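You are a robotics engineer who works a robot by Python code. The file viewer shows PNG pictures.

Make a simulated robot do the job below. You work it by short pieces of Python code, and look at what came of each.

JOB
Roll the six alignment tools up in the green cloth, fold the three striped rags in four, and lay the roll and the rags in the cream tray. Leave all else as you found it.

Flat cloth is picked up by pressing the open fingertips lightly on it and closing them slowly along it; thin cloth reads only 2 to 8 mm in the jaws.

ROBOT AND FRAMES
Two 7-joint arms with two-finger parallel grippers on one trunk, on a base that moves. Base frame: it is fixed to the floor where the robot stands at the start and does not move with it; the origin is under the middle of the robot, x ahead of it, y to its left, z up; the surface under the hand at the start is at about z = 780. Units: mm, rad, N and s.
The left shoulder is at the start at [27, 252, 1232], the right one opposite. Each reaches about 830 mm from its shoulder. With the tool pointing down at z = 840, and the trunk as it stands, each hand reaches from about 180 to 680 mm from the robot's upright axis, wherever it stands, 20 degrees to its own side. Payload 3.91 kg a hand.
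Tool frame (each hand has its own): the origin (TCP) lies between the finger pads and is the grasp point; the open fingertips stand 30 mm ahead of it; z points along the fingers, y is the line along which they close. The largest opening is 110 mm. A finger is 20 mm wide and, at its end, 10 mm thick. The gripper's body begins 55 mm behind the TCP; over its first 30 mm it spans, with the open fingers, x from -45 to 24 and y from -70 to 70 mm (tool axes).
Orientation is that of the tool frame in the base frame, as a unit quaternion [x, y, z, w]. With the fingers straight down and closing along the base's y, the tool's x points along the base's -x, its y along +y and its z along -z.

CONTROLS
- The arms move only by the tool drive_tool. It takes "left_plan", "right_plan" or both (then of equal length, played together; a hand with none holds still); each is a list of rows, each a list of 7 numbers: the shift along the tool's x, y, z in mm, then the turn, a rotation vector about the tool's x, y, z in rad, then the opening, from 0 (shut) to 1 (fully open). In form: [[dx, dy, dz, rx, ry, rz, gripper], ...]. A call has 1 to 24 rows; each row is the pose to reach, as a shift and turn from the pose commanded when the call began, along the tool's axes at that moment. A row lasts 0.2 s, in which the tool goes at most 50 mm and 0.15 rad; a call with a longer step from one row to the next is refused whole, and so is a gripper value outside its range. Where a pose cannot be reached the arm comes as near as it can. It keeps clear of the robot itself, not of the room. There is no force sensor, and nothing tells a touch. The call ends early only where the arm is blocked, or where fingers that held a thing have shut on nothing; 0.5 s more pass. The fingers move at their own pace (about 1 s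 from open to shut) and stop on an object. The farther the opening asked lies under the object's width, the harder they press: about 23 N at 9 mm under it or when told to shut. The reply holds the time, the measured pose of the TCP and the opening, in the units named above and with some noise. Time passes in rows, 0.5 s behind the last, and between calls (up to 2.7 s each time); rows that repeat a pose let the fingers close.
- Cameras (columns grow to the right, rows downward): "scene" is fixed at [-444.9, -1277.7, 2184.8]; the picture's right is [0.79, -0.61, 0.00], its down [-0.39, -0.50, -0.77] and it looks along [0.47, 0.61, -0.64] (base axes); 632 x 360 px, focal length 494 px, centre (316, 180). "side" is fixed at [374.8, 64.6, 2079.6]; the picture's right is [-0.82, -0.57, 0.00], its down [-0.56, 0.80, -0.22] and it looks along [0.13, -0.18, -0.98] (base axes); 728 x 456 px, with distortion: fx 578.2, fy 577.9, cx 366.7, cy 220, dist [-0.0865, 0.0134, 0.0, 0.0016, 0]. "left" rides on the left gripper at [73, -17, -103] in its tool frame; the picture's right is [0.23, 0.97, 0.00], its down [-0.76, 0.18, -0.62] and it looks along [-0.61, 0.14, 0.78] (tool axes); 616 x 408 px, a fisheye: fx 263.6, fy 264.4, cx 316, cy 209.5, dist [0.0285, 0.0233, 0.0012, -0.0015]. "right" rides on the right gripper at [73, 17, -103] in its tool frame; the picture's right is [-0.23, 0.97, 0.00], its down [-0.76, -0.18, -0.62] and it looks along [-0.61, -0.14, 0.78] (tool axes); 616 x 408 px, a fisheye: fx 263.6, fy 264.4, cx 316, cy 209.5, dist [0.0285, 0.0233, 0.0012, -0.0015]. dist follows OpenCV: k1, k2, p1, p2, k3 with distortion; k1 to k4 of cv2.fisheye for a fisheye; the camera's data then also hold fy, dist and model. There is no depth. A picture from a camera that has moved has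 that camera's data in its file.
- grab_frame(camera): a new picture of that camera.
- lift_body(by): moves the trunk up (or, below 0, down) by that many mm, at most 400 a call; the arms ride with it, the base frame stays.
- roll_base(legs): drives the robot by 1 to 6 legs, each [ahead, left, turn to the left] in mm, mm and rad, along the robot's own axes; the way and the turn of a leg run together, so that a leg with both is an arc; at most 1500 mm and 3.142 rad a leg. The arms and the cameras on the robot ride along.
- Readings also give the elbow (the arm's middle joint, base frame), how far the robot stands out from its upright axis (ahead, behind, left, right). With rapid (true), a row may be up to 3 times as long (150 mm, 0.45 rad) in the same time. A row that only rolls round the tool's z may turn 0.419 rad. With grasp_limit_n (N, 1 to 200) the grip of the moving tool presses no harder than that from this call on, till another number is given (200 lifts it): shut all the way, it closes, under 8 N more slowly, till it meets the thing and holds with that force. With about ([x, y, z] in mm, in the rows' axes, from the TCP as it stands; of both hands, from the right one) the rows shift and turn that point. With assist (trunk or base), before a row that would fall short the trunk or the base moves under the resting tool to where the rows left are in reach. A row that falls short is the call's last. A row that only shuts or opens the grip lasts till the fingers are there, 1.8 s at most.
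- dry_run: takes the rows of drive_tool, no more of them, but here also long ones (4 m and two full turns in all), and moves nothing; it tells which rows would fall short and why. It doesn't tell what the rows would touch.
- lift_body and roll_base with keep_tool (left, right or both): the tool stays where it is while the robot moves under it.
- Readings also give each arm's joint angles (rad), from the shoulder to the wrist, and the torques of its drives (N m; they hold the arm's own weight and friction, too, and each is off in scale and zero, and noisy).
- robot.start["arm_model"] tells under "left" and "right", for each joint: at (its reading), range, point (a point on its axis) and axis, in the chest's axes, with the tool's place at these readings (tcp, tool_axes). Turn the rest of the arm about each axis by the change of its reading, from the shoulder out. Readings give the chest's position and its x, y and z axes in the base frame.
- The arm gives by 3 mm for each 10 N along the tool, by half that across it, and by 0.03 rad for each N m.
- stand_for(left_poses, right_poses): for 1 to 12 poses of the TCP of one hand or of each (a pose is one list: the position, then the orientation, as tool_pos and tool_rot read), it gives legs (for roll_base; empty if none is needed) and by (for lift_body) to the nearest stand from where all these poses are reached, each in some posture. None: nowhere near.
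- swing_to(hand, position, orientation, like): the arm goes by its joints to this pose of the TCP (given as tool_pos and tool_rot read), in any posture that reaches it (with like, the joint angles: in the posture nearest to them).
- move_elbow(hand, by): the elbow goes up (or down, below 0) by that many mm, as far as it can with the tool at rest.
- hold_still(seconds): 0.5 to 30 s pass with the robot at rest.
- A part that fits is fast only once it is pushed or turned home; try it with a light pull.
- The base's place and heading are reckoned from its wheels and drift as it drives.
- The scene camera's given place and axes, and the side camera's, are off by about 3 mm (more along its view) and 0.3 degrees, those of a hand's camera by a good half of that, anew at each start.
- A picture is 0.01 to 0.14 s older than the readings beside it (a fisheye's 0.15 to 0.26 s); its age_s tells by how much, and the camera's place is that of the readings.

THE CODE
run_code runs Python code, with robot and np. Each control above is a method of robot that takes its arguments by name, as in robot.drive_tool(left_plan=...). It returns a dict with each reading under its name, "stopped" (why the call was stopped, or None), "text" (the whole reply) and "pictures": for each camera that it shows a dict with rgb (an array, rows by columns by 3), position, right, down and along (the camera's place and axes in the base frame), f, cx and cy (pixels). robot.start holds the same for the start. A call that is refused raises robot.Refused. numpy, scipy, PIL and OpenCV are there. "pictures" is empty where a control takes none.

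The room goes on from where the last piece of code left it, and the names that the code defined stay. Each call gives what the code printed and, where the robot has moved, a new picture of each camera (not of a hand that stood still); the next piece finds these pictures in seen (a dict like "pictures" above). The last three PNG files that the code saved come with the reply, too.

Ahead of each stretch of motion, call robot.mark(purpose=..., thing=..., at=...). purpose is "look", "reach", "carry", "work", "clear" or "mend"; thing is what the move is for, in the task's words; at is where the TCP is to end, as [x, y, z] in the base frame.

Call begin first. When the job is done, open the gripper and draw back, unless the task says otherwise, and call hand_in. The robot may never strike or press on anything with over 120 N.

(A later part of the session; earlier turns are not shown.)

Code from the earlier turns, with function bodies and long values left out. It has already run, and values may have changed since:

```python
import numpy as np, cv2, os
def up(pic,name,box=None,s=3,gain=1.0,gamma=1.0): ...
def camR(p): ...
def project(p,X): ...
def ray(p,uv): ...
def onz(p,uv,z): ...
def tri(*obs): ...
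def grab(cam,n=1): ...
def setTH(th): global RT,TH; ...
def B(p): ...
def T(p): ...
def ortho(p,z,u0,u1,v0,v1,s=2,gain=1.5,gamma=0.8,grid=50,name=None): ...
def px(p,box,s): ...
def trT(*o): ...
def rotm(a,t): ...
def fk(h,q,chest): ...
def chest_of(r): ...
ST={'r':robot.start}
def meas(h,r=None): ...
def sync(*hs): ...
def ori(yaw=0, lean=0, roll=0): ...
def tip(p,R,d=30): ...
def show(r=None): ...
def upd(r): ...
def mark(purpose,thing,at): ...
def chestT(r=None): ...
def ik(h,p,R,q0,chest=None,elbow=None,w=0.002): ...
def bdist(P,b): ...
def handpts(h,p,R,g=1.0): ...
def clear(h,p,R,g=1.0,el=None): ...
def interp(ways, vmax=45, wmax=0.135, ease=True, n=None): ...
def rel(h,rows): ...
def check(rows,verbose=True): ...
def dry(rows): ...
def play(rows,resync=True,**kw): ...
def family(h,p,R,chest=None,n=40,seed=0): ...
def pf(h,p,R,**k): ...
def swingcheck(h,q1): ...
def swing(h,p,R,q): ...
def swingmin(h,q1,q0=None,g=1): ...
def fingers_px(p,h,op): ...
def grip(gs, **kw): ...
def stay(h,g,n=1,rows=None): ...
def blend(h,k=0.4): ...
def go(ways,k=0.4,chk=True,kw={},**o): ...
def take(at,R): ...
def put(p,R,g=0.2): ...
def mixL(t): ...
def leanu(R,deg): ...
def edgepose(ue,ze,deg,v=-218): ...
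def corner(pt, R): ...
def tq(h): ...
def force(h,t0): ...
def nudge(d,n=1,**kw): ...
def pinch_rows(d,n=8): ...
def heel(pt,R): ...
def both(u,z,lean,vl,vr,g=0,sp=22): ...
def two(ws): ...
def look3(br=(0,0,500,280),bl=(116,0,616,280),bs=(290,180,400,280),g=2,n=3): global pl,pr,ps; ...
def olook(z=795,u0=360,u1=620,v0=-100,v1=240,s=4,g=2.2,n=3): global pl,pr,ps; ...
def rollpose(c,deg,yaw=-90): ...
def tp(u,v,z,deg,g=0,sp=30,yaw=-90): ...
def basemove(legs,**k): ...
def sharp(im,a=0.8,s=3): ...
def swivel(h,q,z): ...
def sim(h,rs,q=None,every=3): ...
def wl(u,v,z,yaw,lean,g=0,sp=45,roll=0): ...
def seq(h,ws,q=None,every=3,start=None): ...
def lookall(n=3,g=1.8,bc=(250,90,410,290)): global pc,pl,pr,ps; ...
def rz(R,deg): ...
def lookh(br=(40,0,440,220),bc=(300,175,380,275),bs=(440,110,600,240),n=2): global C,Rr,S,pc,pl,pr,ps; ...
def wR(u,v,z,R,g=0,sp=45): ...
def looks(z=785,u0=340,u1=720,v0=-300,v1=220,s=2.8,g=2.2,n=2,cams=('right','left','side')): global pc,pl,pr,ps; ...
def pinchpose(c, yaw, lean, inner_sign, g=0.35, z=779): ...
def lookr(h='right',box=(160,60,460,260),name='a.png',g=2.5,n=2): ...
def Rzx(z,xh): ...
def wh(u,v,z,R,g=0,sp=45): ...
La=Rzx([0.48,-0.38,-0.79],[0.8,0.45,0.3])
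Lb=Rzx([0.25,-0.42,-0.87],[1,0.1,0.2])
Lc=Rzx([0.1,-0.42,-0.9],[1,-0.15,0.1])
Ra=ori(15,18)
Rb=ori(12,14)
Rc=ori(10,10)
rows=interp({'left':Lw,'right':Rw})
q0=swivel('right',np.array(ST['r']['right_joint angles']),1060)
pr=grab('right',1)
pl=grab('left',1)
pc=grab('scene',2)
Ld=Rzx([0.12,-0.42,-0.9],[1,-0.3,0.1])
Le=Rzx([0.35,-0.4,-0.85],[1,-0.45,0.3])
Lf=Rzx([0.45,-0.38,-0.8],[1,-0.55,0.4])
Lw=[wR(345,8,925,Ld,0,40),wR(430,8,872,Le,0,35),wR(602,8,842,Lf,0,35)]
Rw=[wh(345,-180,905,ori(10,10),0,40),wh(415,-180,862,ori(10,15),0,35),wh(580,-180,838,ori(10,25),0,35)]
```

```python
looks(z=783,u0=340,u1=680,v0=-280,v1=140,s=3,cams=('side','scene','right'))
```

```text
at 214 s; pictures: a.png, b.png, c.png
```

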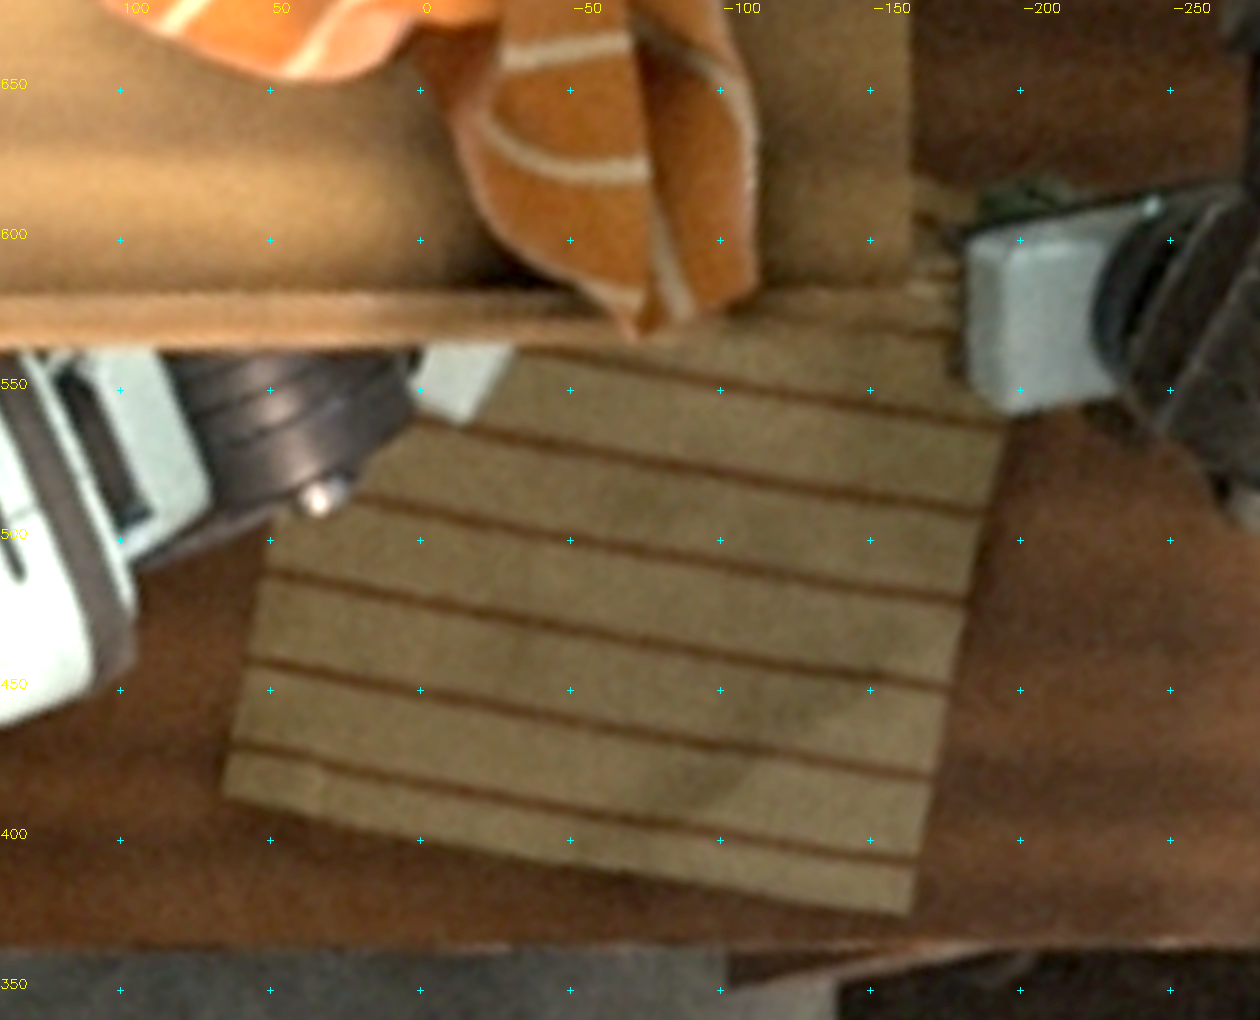

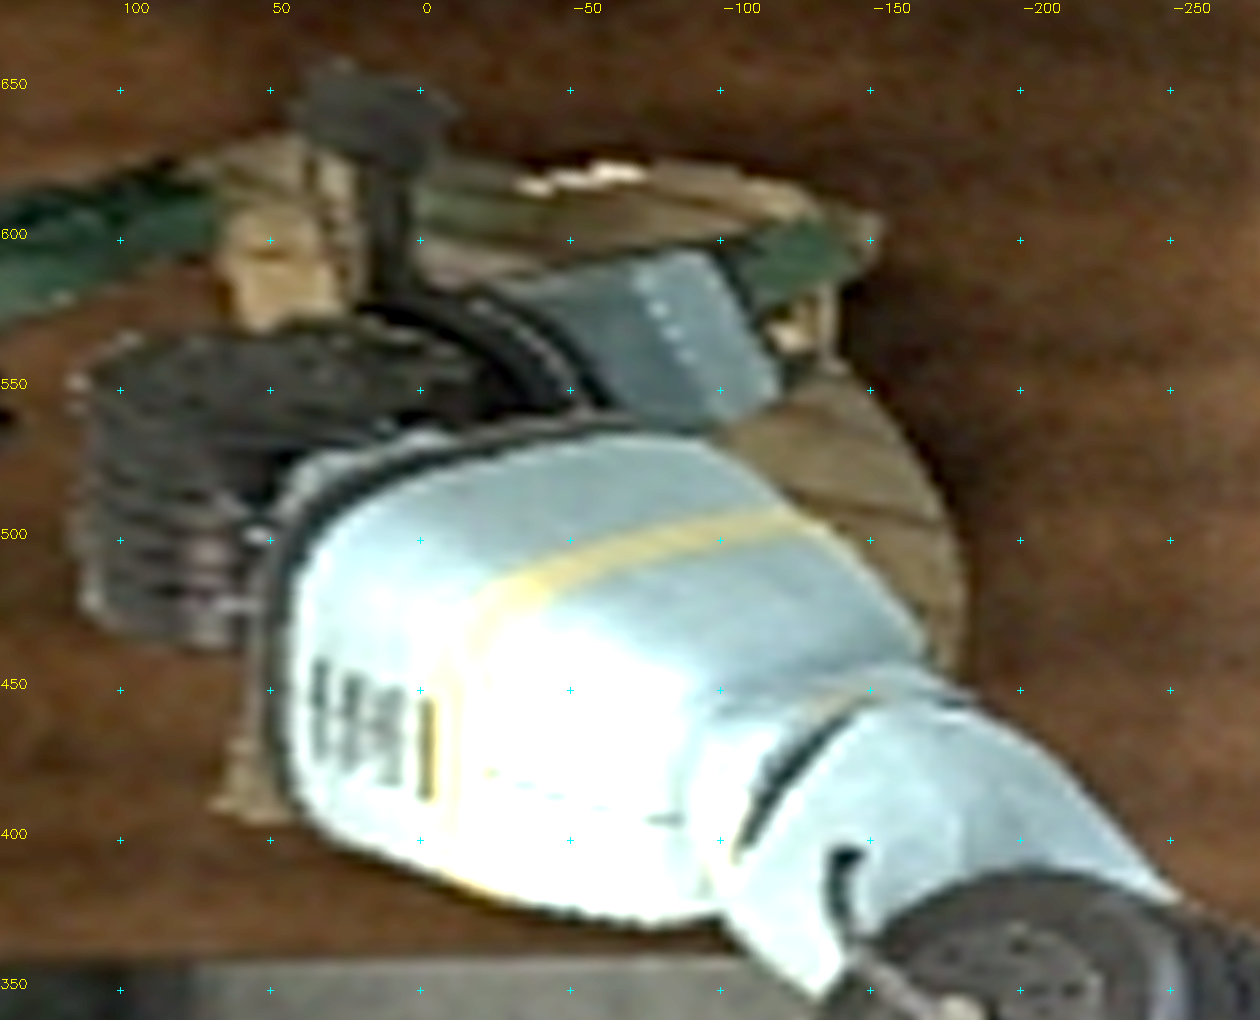

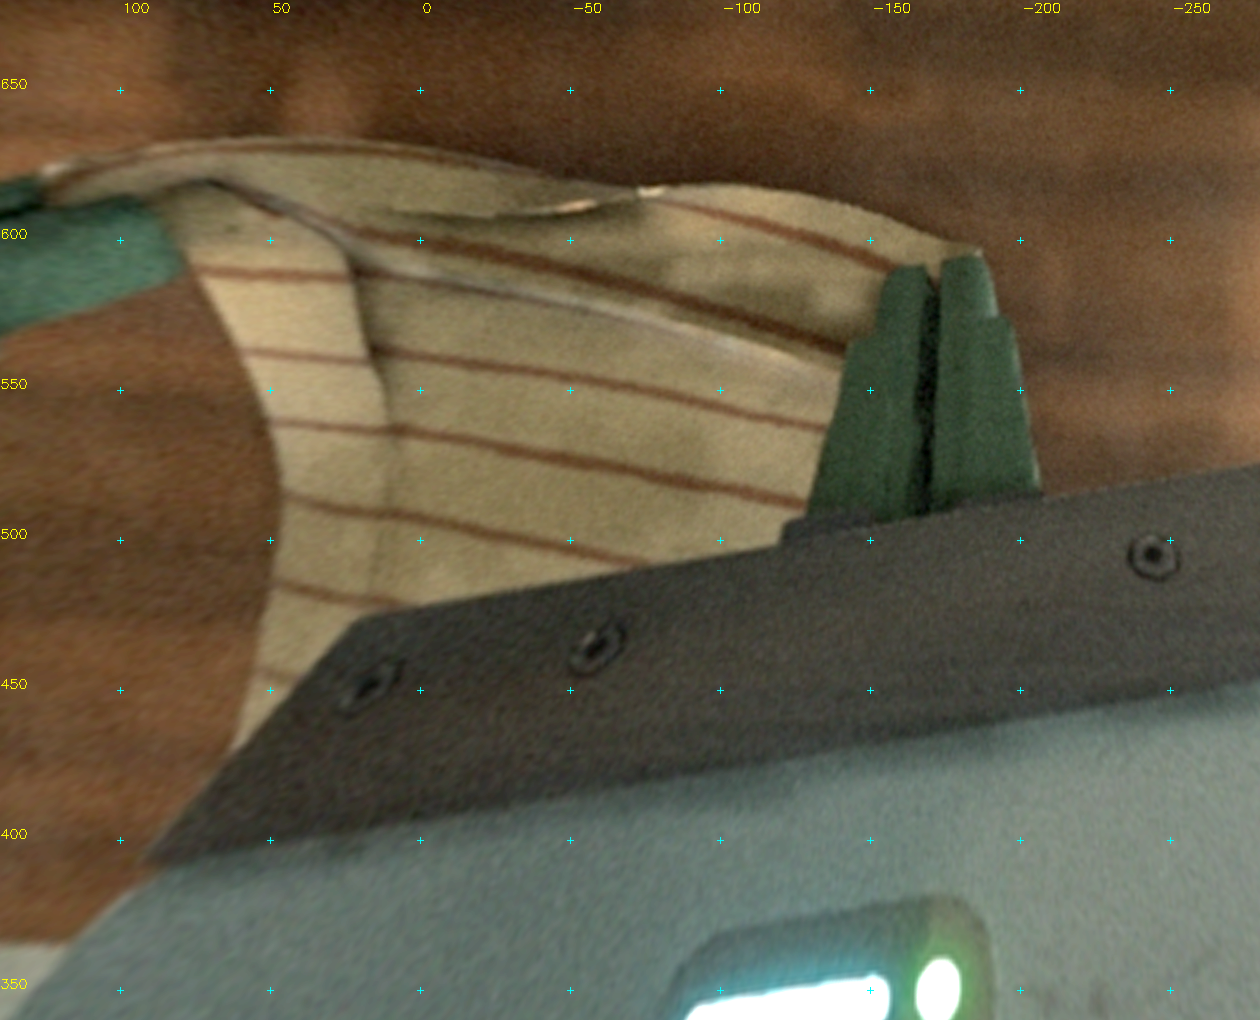

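```python
Lw=[wR(520,24,862,ori(-45,38),0,30),wR(455,38,832,ori(-50,42),0,25),wR(429,43,795,ori(-52,45),0,15)]
Rw=[wh(502,-165,858,ori(8,36),0,30),wh(438,-152,828,ori(6,48),0,25),wh(412,-147,790,ori(5,56),0,15)]
rows=interp({'left':Lw,'right':Rw}); sim('left',rows['left'],every=3); sim('right',rows['right'],every=3); dry(rows)
```

```text
0 [574.  22. 872.] [ 1.63  0.57 -1.52  1.7  -2.2   0.9   0.69] [ 334.  361. 1065.] 0.0
   3 [498.  39. 885.] [ 1.62  0.74 -1.56  2.02 -2.31  0.91  0.65] [ 305.  409. 1073.] 0.0
   6 [441.  54. 854.] [ 1.48  0.87 -1.59  2.17 -2.51  0.8   0.68] [ 266.  440. 1052.] 0.0
   9 [417.  59. 822.] [ 1.36  0.91 -1.6   2.17 -2.67  0.7   0.69] [ 243.  449. 1034.] 0.0
   10 [416.  60. 816.] [ 1.35  0.91 -1.6   2.16 -2.69  0.69  0.7 ] [ 241.  449. 1030.] 0.0
  min {'shelf': 30, 'table': 43, 'trayR': 49, 'lip': 30, 'tips': 8}
   0 [ 561. -178.  875.] [ 1.69  0.6  -1.55  1.77 -2.26  1.24  1.1 ] [ 332. -463. 1083.] 0.0
   3 [ 482. -165.  887.] [ 1.61  0.67 -1.59  2.15 -2.6   1.4   1.42] [ 313. -483. 1064.] 0.0
   6 [ 421. -154.  854.] [ 2.12  0.28 -2.45  2.29 -2.84  1.4   2.37] [ 379. -374. 1189.] 0.0
   9 [ 394. -149.  820.] [ 2.04  0.05 -2.55  2.25 -2.84  1.61  2.6 ] [ 389. -300. 1161.] 18.2
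   10 [ 392. -149.  814.] [ 2.02  0.04 -2.55  2.23 -2.84  1.63  2.6 ] [ 389. -296. 1153.] 21.6
  min {'table': 45, 'tips': 9}
right hand would fall short: row 9, 10, 11 (row 9: joint 3, 5 at its end (1 is at the shoulder); short by 12.0 mm and 0.035 rad; another posture of the arm reaches the last pose; with assist the robot looks for a place from which the rows are in reach)
at 214 s; pictures: scene, side
```

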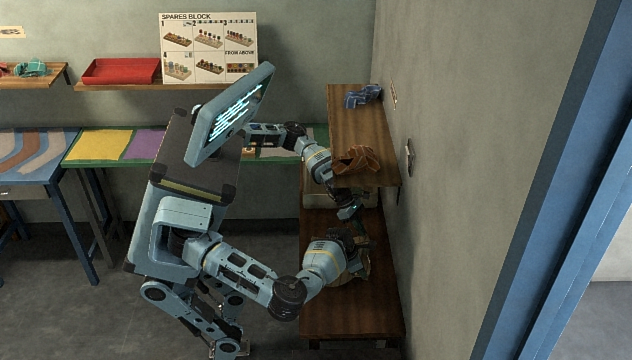

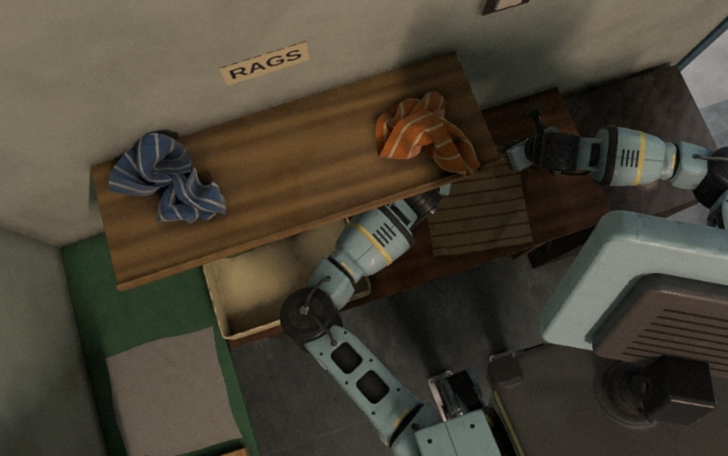

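```python
for yw,ln in [(10,32),(20,36),(30,38),(30,44),(40,42)]:
    Rw=[wh(502,-165,858,ori(10+(yw-10)*.4,25+(ln-25)*.4),0,30),wh(438,-152,828,ori(10+(yw-10)*.8,25+(ln-25)*.8),0,25),wh(412,-147,790,ori(yw,ln),0,15)]
    rows=interp({'left':Lw,'right':Rw}); print(yw,ln); check({'right':rows['right']})
```

```text
10 32
right 10 rows ikerr 0.0 {'tips': 9} q [ 1.48  0.63 -1.71  2.22 -2.73  1.44  1.53] el [ 302. -472. 1025.]
20 36
right 10 rows ikerr 0.0 {'table': 58, 'tips': 9} q [ 1.45  0.71 -1.73  2.26 -2.83  1.3   1.39] el [ 286. -493. 1026.]
30 38
right 10 rows ikerr 0.0 {'table': 55, 'tips': 9} q [ 1.44  0.78 -1.72  2.26 -2.84  1.13  1.22] el [ 272. -512. 1031.]
30 44
right 11 rows ikerr 18.5 {'table': 46, 'tips': 9} q [ 0.57  0.62 -0.75  2.27 -2.84  1.19  0.45] el [ 119. -474.  891.]
40 42
right 10 rows ikerr 0.0 {'table': 49, 'tips': 9} q [ 1.32  0.87 -1.61  2.25 -2.84  0.94  0.97] el [ 241. -533. 1020.]
at 214 s; pictures: none, as the robot has not moved
```

```python
yw,ln=14,33
Rw=[wh(502,-165,858,ori(10+(yw-10)*.4,25+(ln-25)*.4),0,30),wh(438,-152,828,ori(10+(yw-10)*.8,25+(ln-25)*.8),0,25),wh(412,-147,793,ori(yw,ln),0,15)]
mark('work','fold beige striped rag in half',Lw[-1][0])
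go({'left':Lw,'right':Rw})
looks(z=785,u0=330,u1=620,v0=-240,v1=140,s=3.5,cams=('right','left','side'))
```

```text
left 10 rows ikerr 0.0 {'shelf': 30, 'table': 43, 'trayR': 49, 'trayF': 59, 'lip': 30, 'tips': 8} q [ 1.35  0.91 -1.6   2.16 -2.69  0.69  0.7 ] el [ 241.  449. 1030.]
right 10 rows ikerr 0.0 {'tips': 12} q [ 1.48  0.66 -1.72  2.24 -2.74  1.39  1.47] el [ 298. -480. 1028.]
left at [416.2  59.5 816. ] err [ 0.3 -0.2 -0.2] ang 0.004 open 2.5 el [ 242.  448. 1031.]
right at [ 403.7 -149.1  822.9] err [ 0.3  0.  -0.2] ang 0.007 open 1.9 el [ 300. -478. 1029.]
at 217 s; pictures: scene, right, left, side, a.png, b.png, c.png
```

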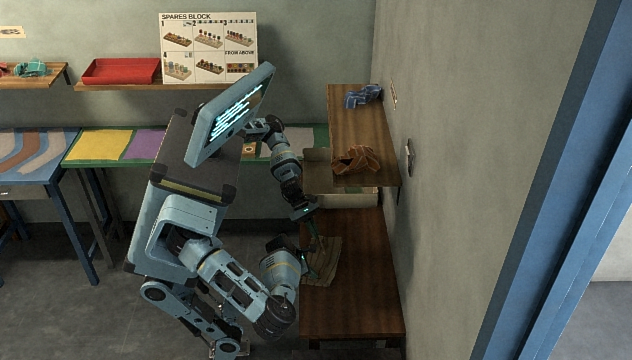

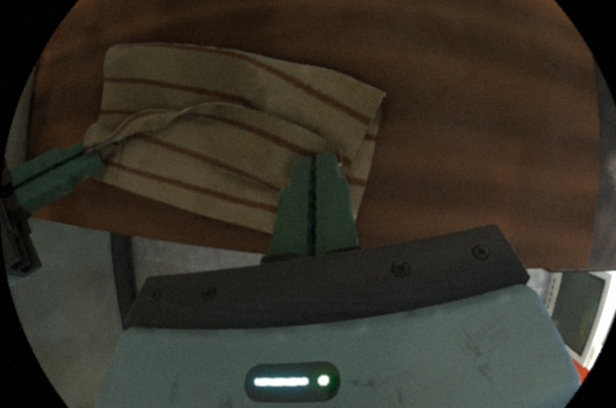

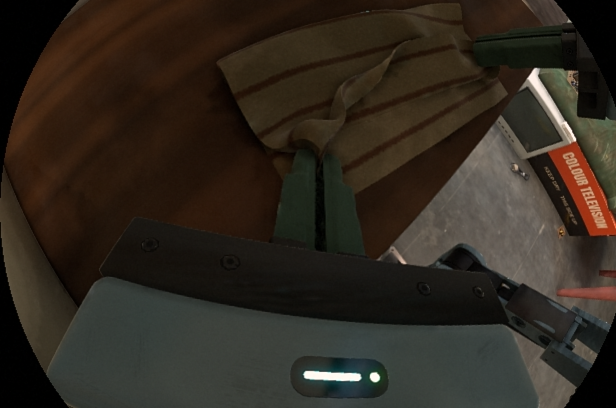

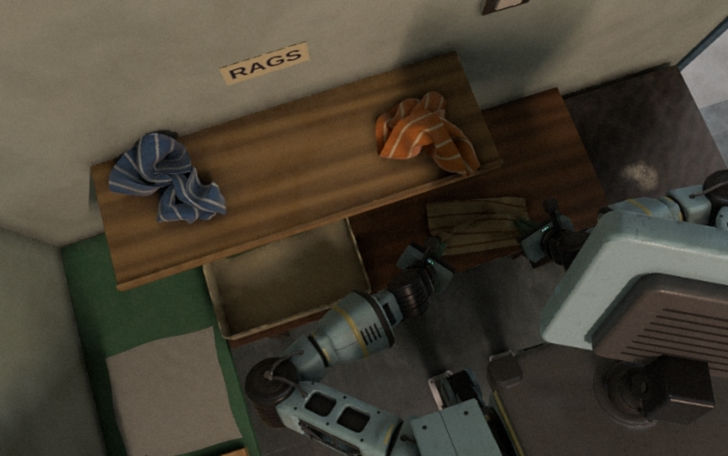

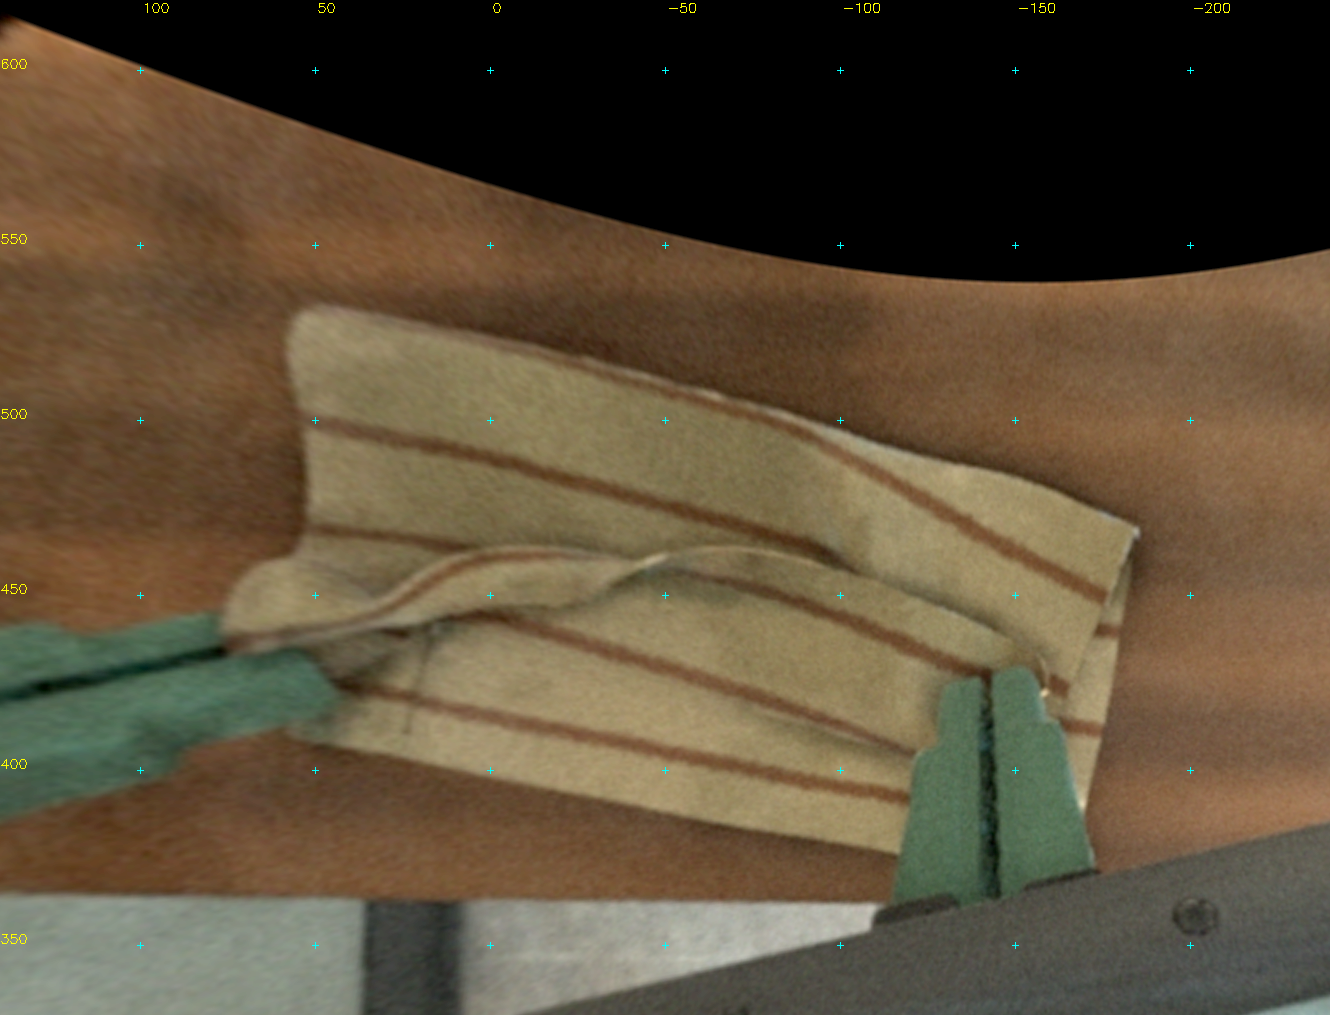

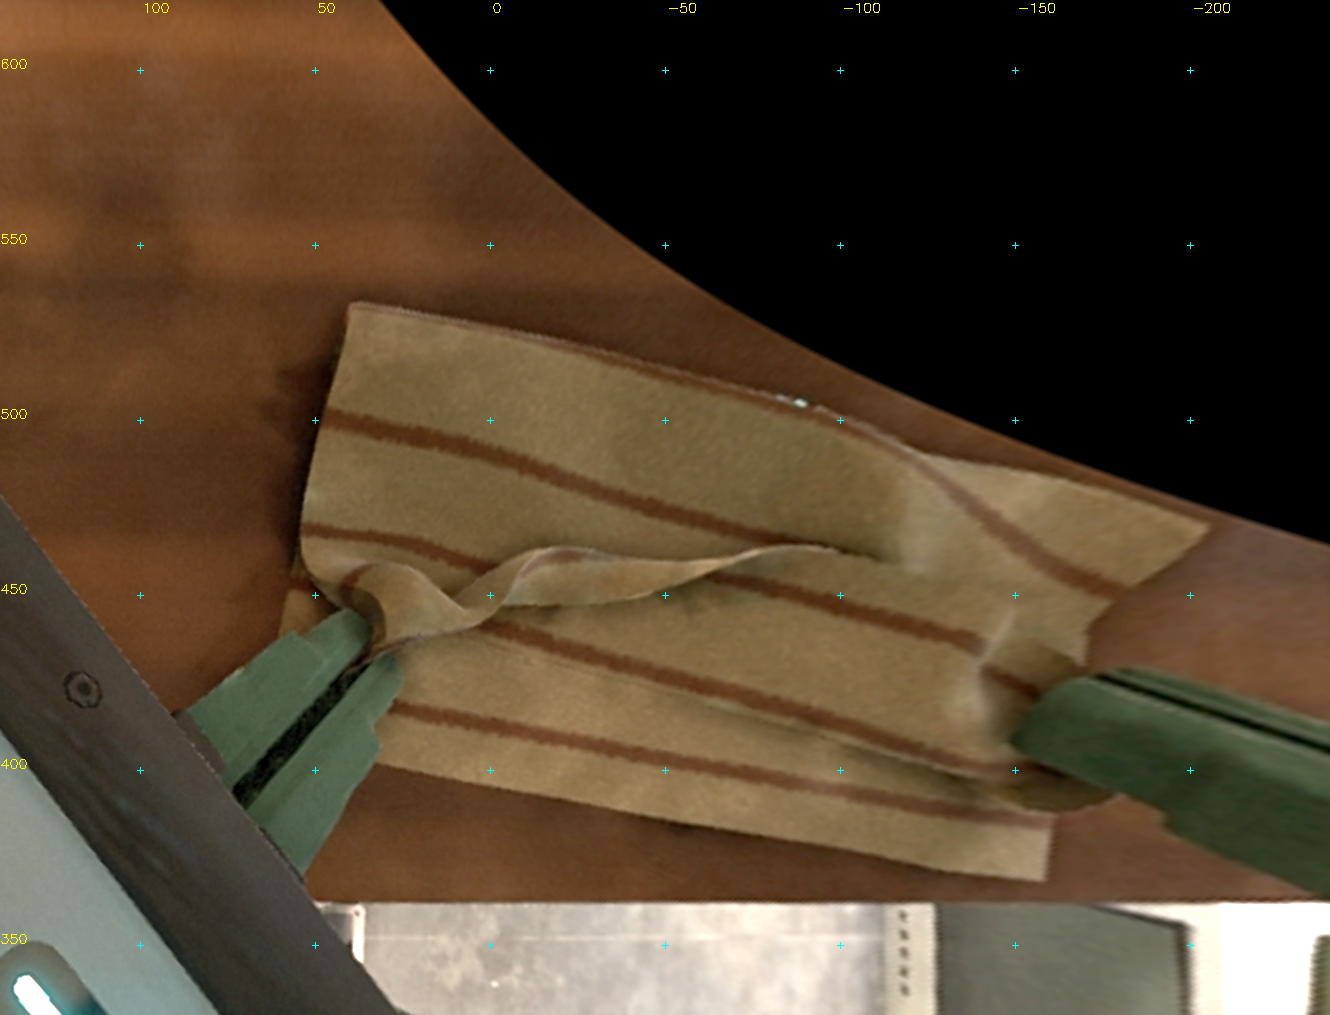

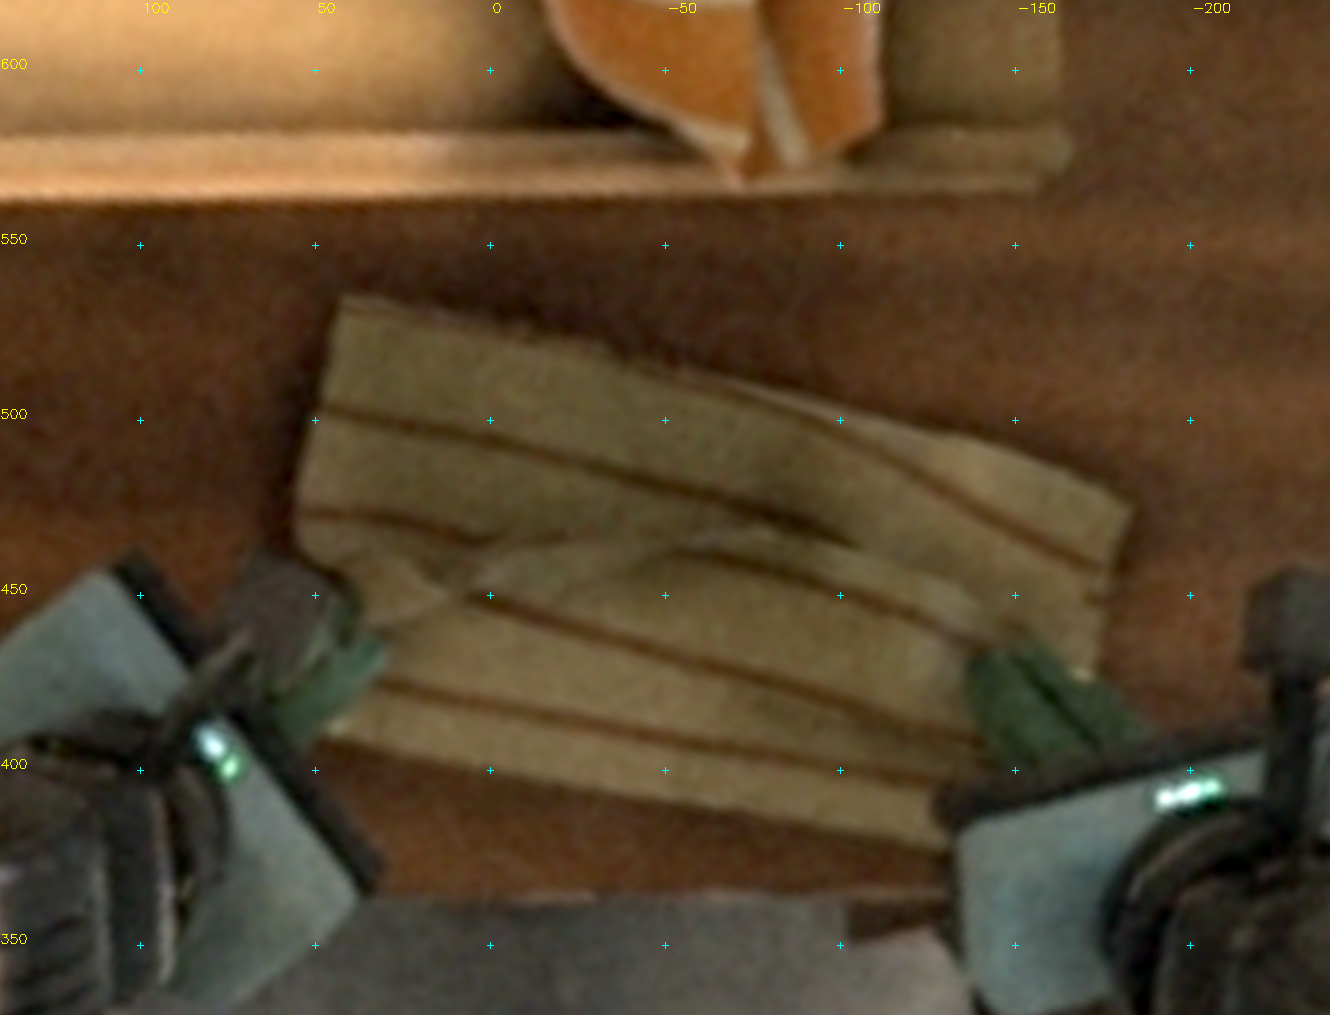

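```python
def ru(R,deg): return rotm([1,0,0],np.radians(deg))@R     # fingers toward the left (deg>0)
for y,l,r in [(14,45,0),(14,52,20),(14,58,30),(14,65,35)]:
    Rn=leanu(ru(ori(y,15),r),l-15); Rm=leanu(ru(ori(y,15),r*.5),(33+l)/2-15)
    Rw=[wh(440,-151,830,Rm,0,15),wh(462,-154,822,Rn,0,15),wh(450,-153,794,Rn,0,15)]
    rows=interp({'right':Rw}); print(y,l,r,Rn[:,2].round(2),Rn[:,0].round(2)); check(rows)
```

```text
14 45 0 [ 0.7   0.06 -0.71] [0.68 0.23 0.69]
right 8 rows ikerr 0.0 {'table': 43, 'tips': 12} q [ 1.98  0.37 -2.34  2.18 -2.84  1.34  2.03] el [ 372. -400. 1144.]
14 52 20 [ 0.73  0.39 -0.56] [0.55 0.13 0.82]
right 8 rows ikerr 24.9 {'table': 23, 'tips': 12} q [ 0.13 -0.38  0.02  2.2  -2.84  1.13 -0.65] el [  -2. -174.  861.]
14 58 30 [ 0.73  0.54 -0.42] [0.45 0.07 0.89]
right 9 rows ikerr 19.6 {'table': 4, 'tips': 11} q [ 0.19  0.31 -0.3   2.13 -2.62  0.7  -0.1 ] el [  12. -391.  848.]
14 65 35 [ 0.74  0.61 -0.29] [0.34 0.04 0.94]
right 10 rows ikerr 30.2 {'table': -7, 'tips': 11} q [ 0.11 -0.02 -0.03  2.06 -2.22  0.82 -0.81] el [ -17. -291.  840.]
at 217 s; pictures: none, as the robot has not moved
```

```python
RL0=ori(-52,45); Rn=ori(16,38)
Rw=[wh(440,-151,828,ori(15,35),0,15),wh(460,-154,820,Rn,0,15),wh(452,-154,793,Rn,0,15)]
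Lw=[wR(436,42,815,RL0,0,15),wR(440,42,810,RL0,0,15),wR(434,43,794,RL0,0,15)]
mark('work','even out first fold of beige striped rag',Rw[-1][0])
go({'left':Lw,'right':Rw})
looks(z=787,u0=330,u1=620,v0=-240,v1=140,s=3.5,cams=('right','left','side'))
```

```text
left 8 rows ikerr 0.0 {'table': 42, 'trayR': 49, 'trayF': 59, 'tips': 7} q [ 1.36  0.9  -1.61  2.15 -2.67  0.68  0.69] el [ 243.  448. 1031.]
right 8 rows ikerr 0.0 {'table': 58, 'tips': 12} q [ 1.5   0.7  -1.72  2.17 -2.81  1.26  1.42] el [ 295. -490. 1035.]
left at [420.4  59.6 814.7] err [-0.6 -0.1 -0.5] ang 0.005 open 2.5 el [ 244.  447. 1032.]
right at [ 440.8 -157.5  822.2] err [-0.3 -0.4  0. ] ang 0.003 open 1.9 el [ 293. -490. 1034.]
at 219 s; pictures: scene, right, left, side, a.png, b.png, c.png
```

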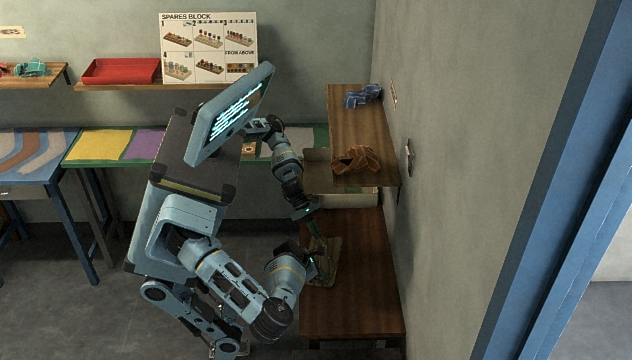

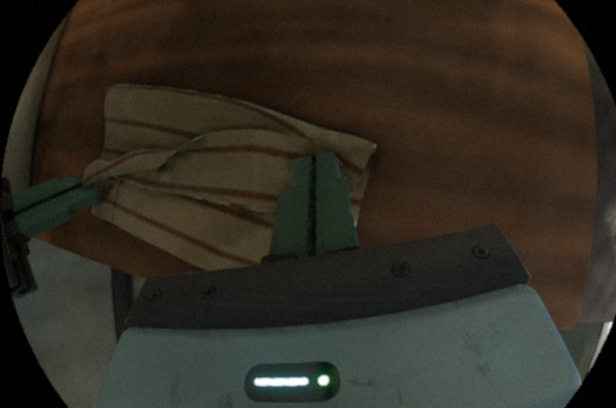

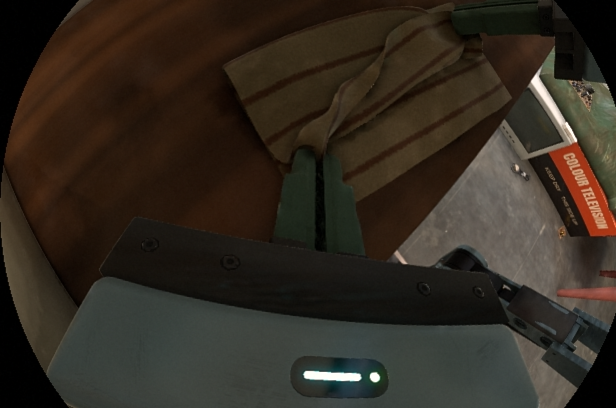

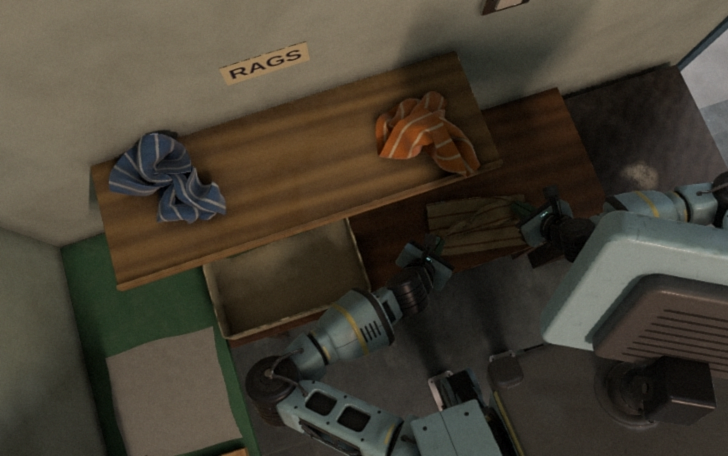

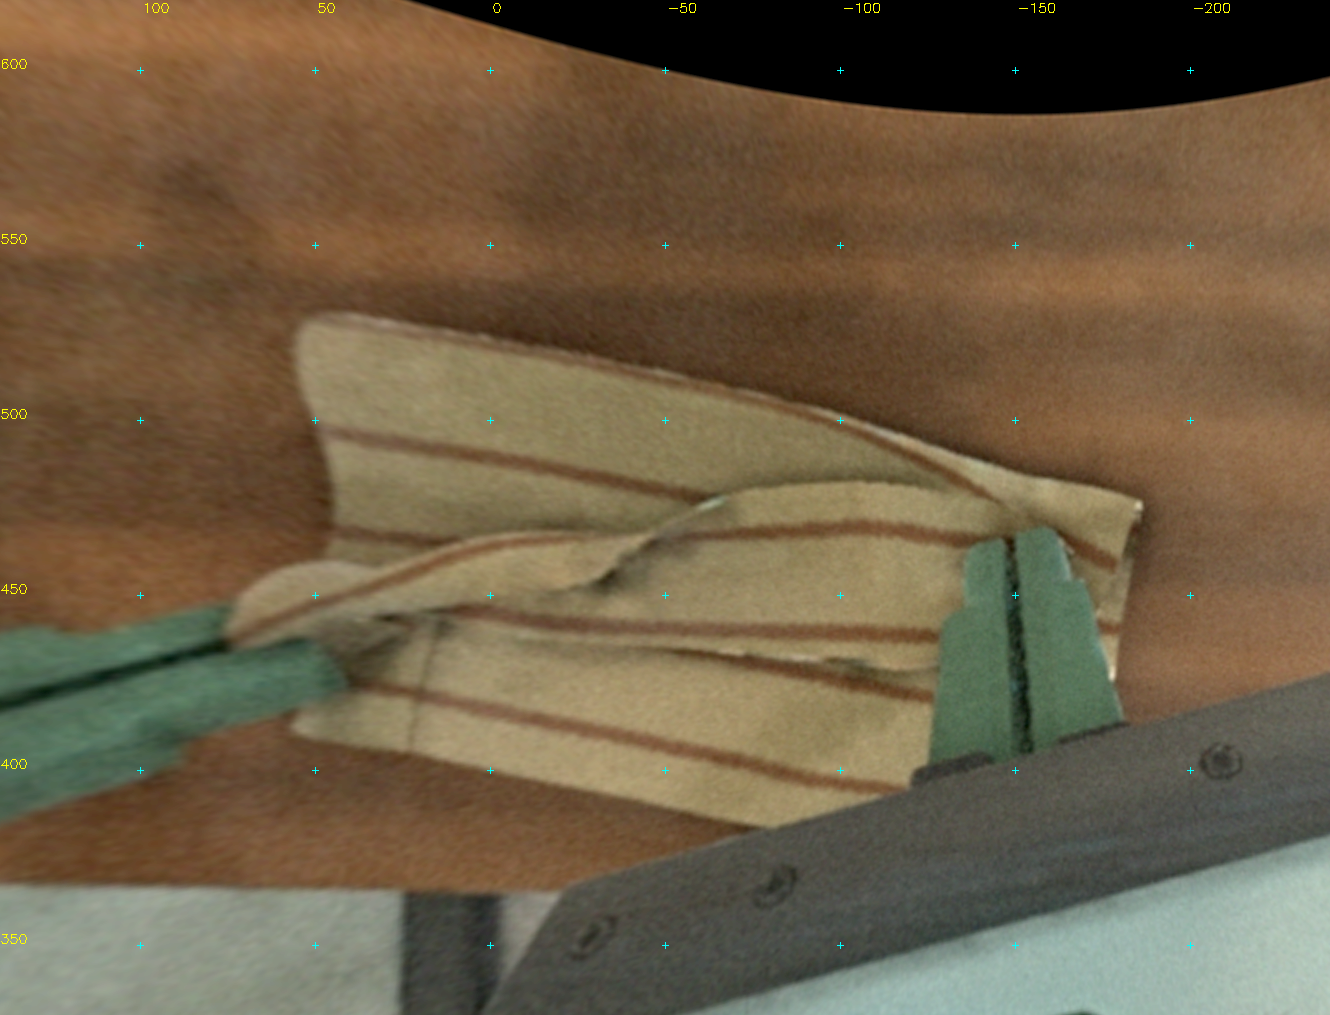

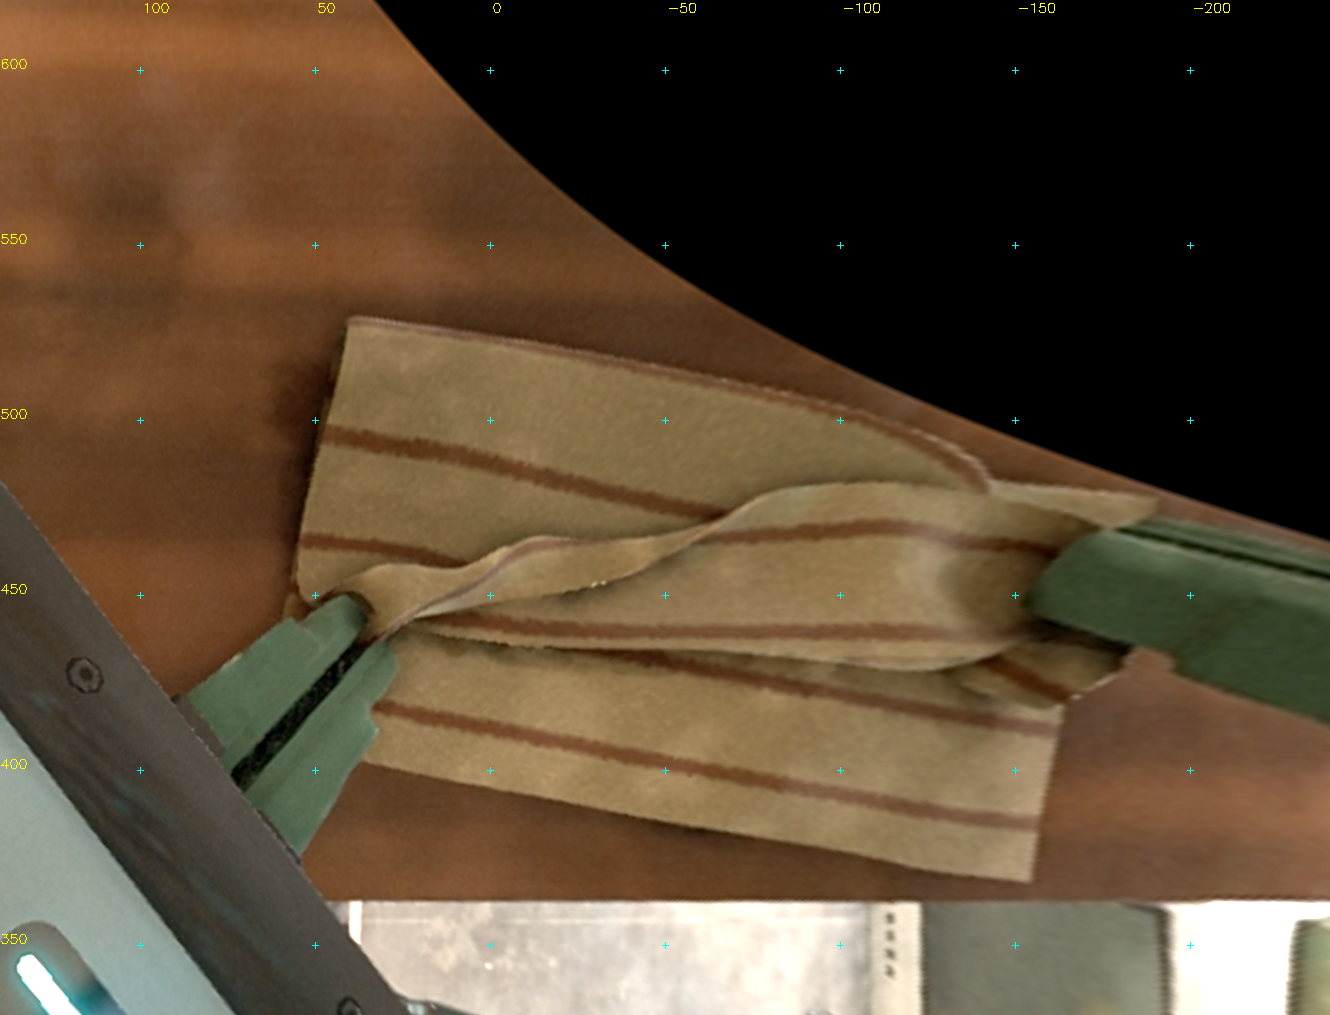

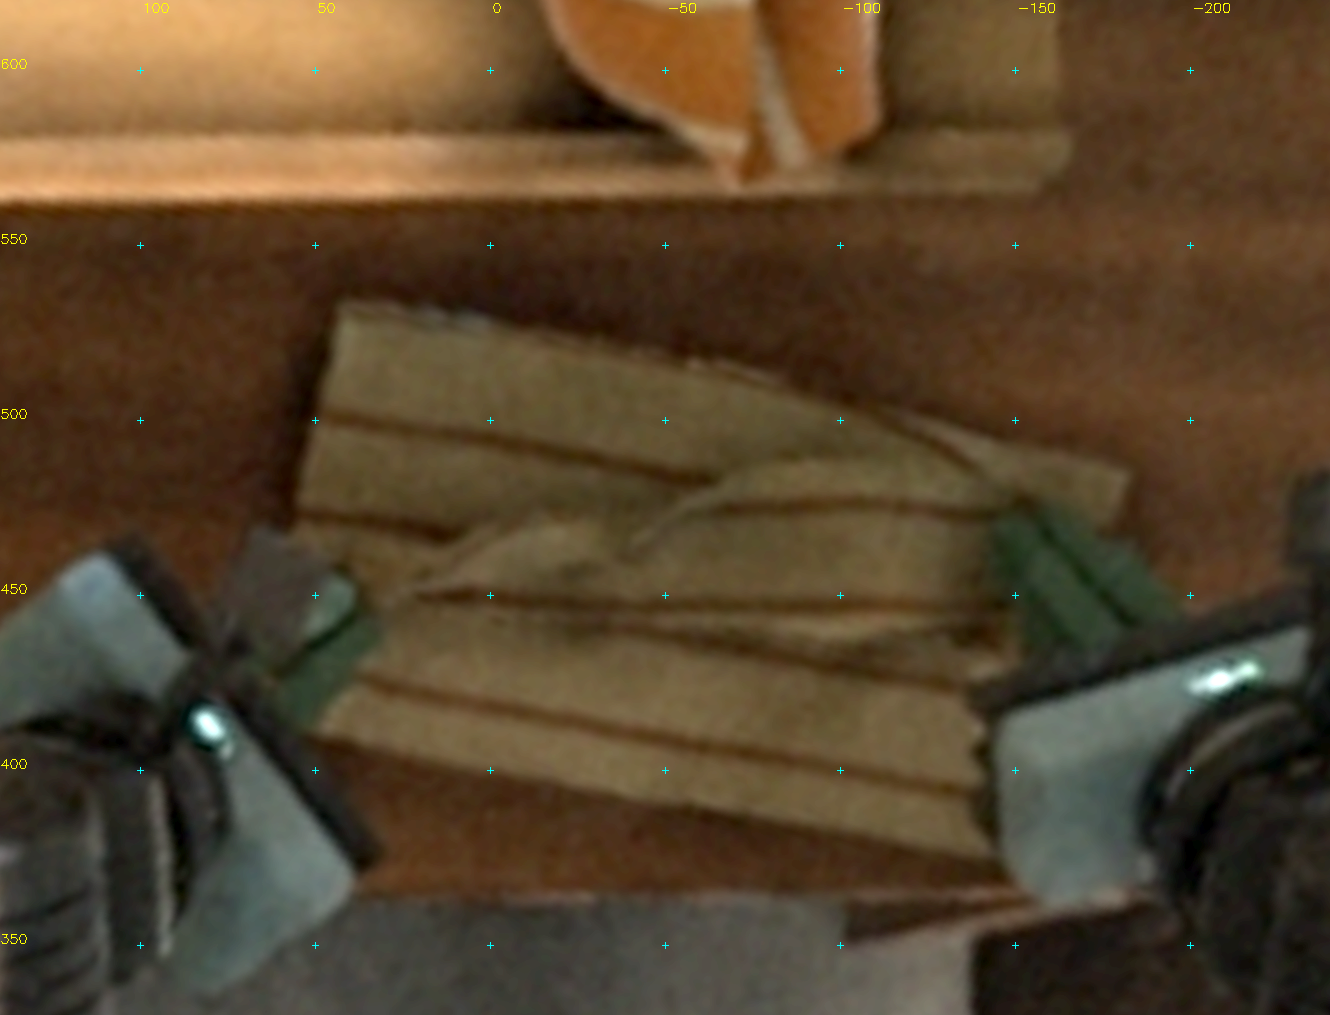

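```python
Lw=[wR(485,33,845,ori(-48,40),0,30),wR(580,15,848,ori(-42,37),0,30),wR(515,28,858,ori(-45,38),0,30),wR(465,39,830,ori(-50,42),0,25),wR(437,44,797,ori(-52,45),0,15)]
Rw=[wh(500,-160,842,ori(13,33),0,30),wh(574,-174,843,ori(10,27),0,30),wh(518,-163,853,ori(12,32),0,30),wh(476,-155,830,ori(15,37),0,25),wh(446,-151,803,ori(16,39),0,15)]
mark('mend','lay first fold of beige striped rag anew',Rw[-1][0])
go({'left':Lw,'right':Rw})
looks(z=787,u0=330,u1=620,v0=-240,v1=140,s=3.5,cams=('right','left','side'))
```

```text
left 15 rows ikerr 0.0 {'shelf': 35, 'table': 45, 'trayR': 48, 'lip': 35, 'tips': 10} q [ 1.36  0.9  -1.6   2.15 -2.66  0.68  0.68] el [ 244.  448. 1033.]
right 15 rows ikerr 0.0 {'tips': 22} q [ 1.48  0.7  -1.7   2.21 -2.83  1.3   1.42] el [ 293. -490. 1033.]
left at [424.   60.3 817.6] err [ 0.  -0.4 -0.6] ang 0.003 open 2.5 el [ 246.  449. 1035.]
right at [ 434.1 -154.2  831.9] err [-0.5  0.1 -0.1] ang 0.007 open 1.9 el [ 296. -490. 1038.]
at 223 s; pictures: scene, right, left, side, a.png, b.png, c.png
```

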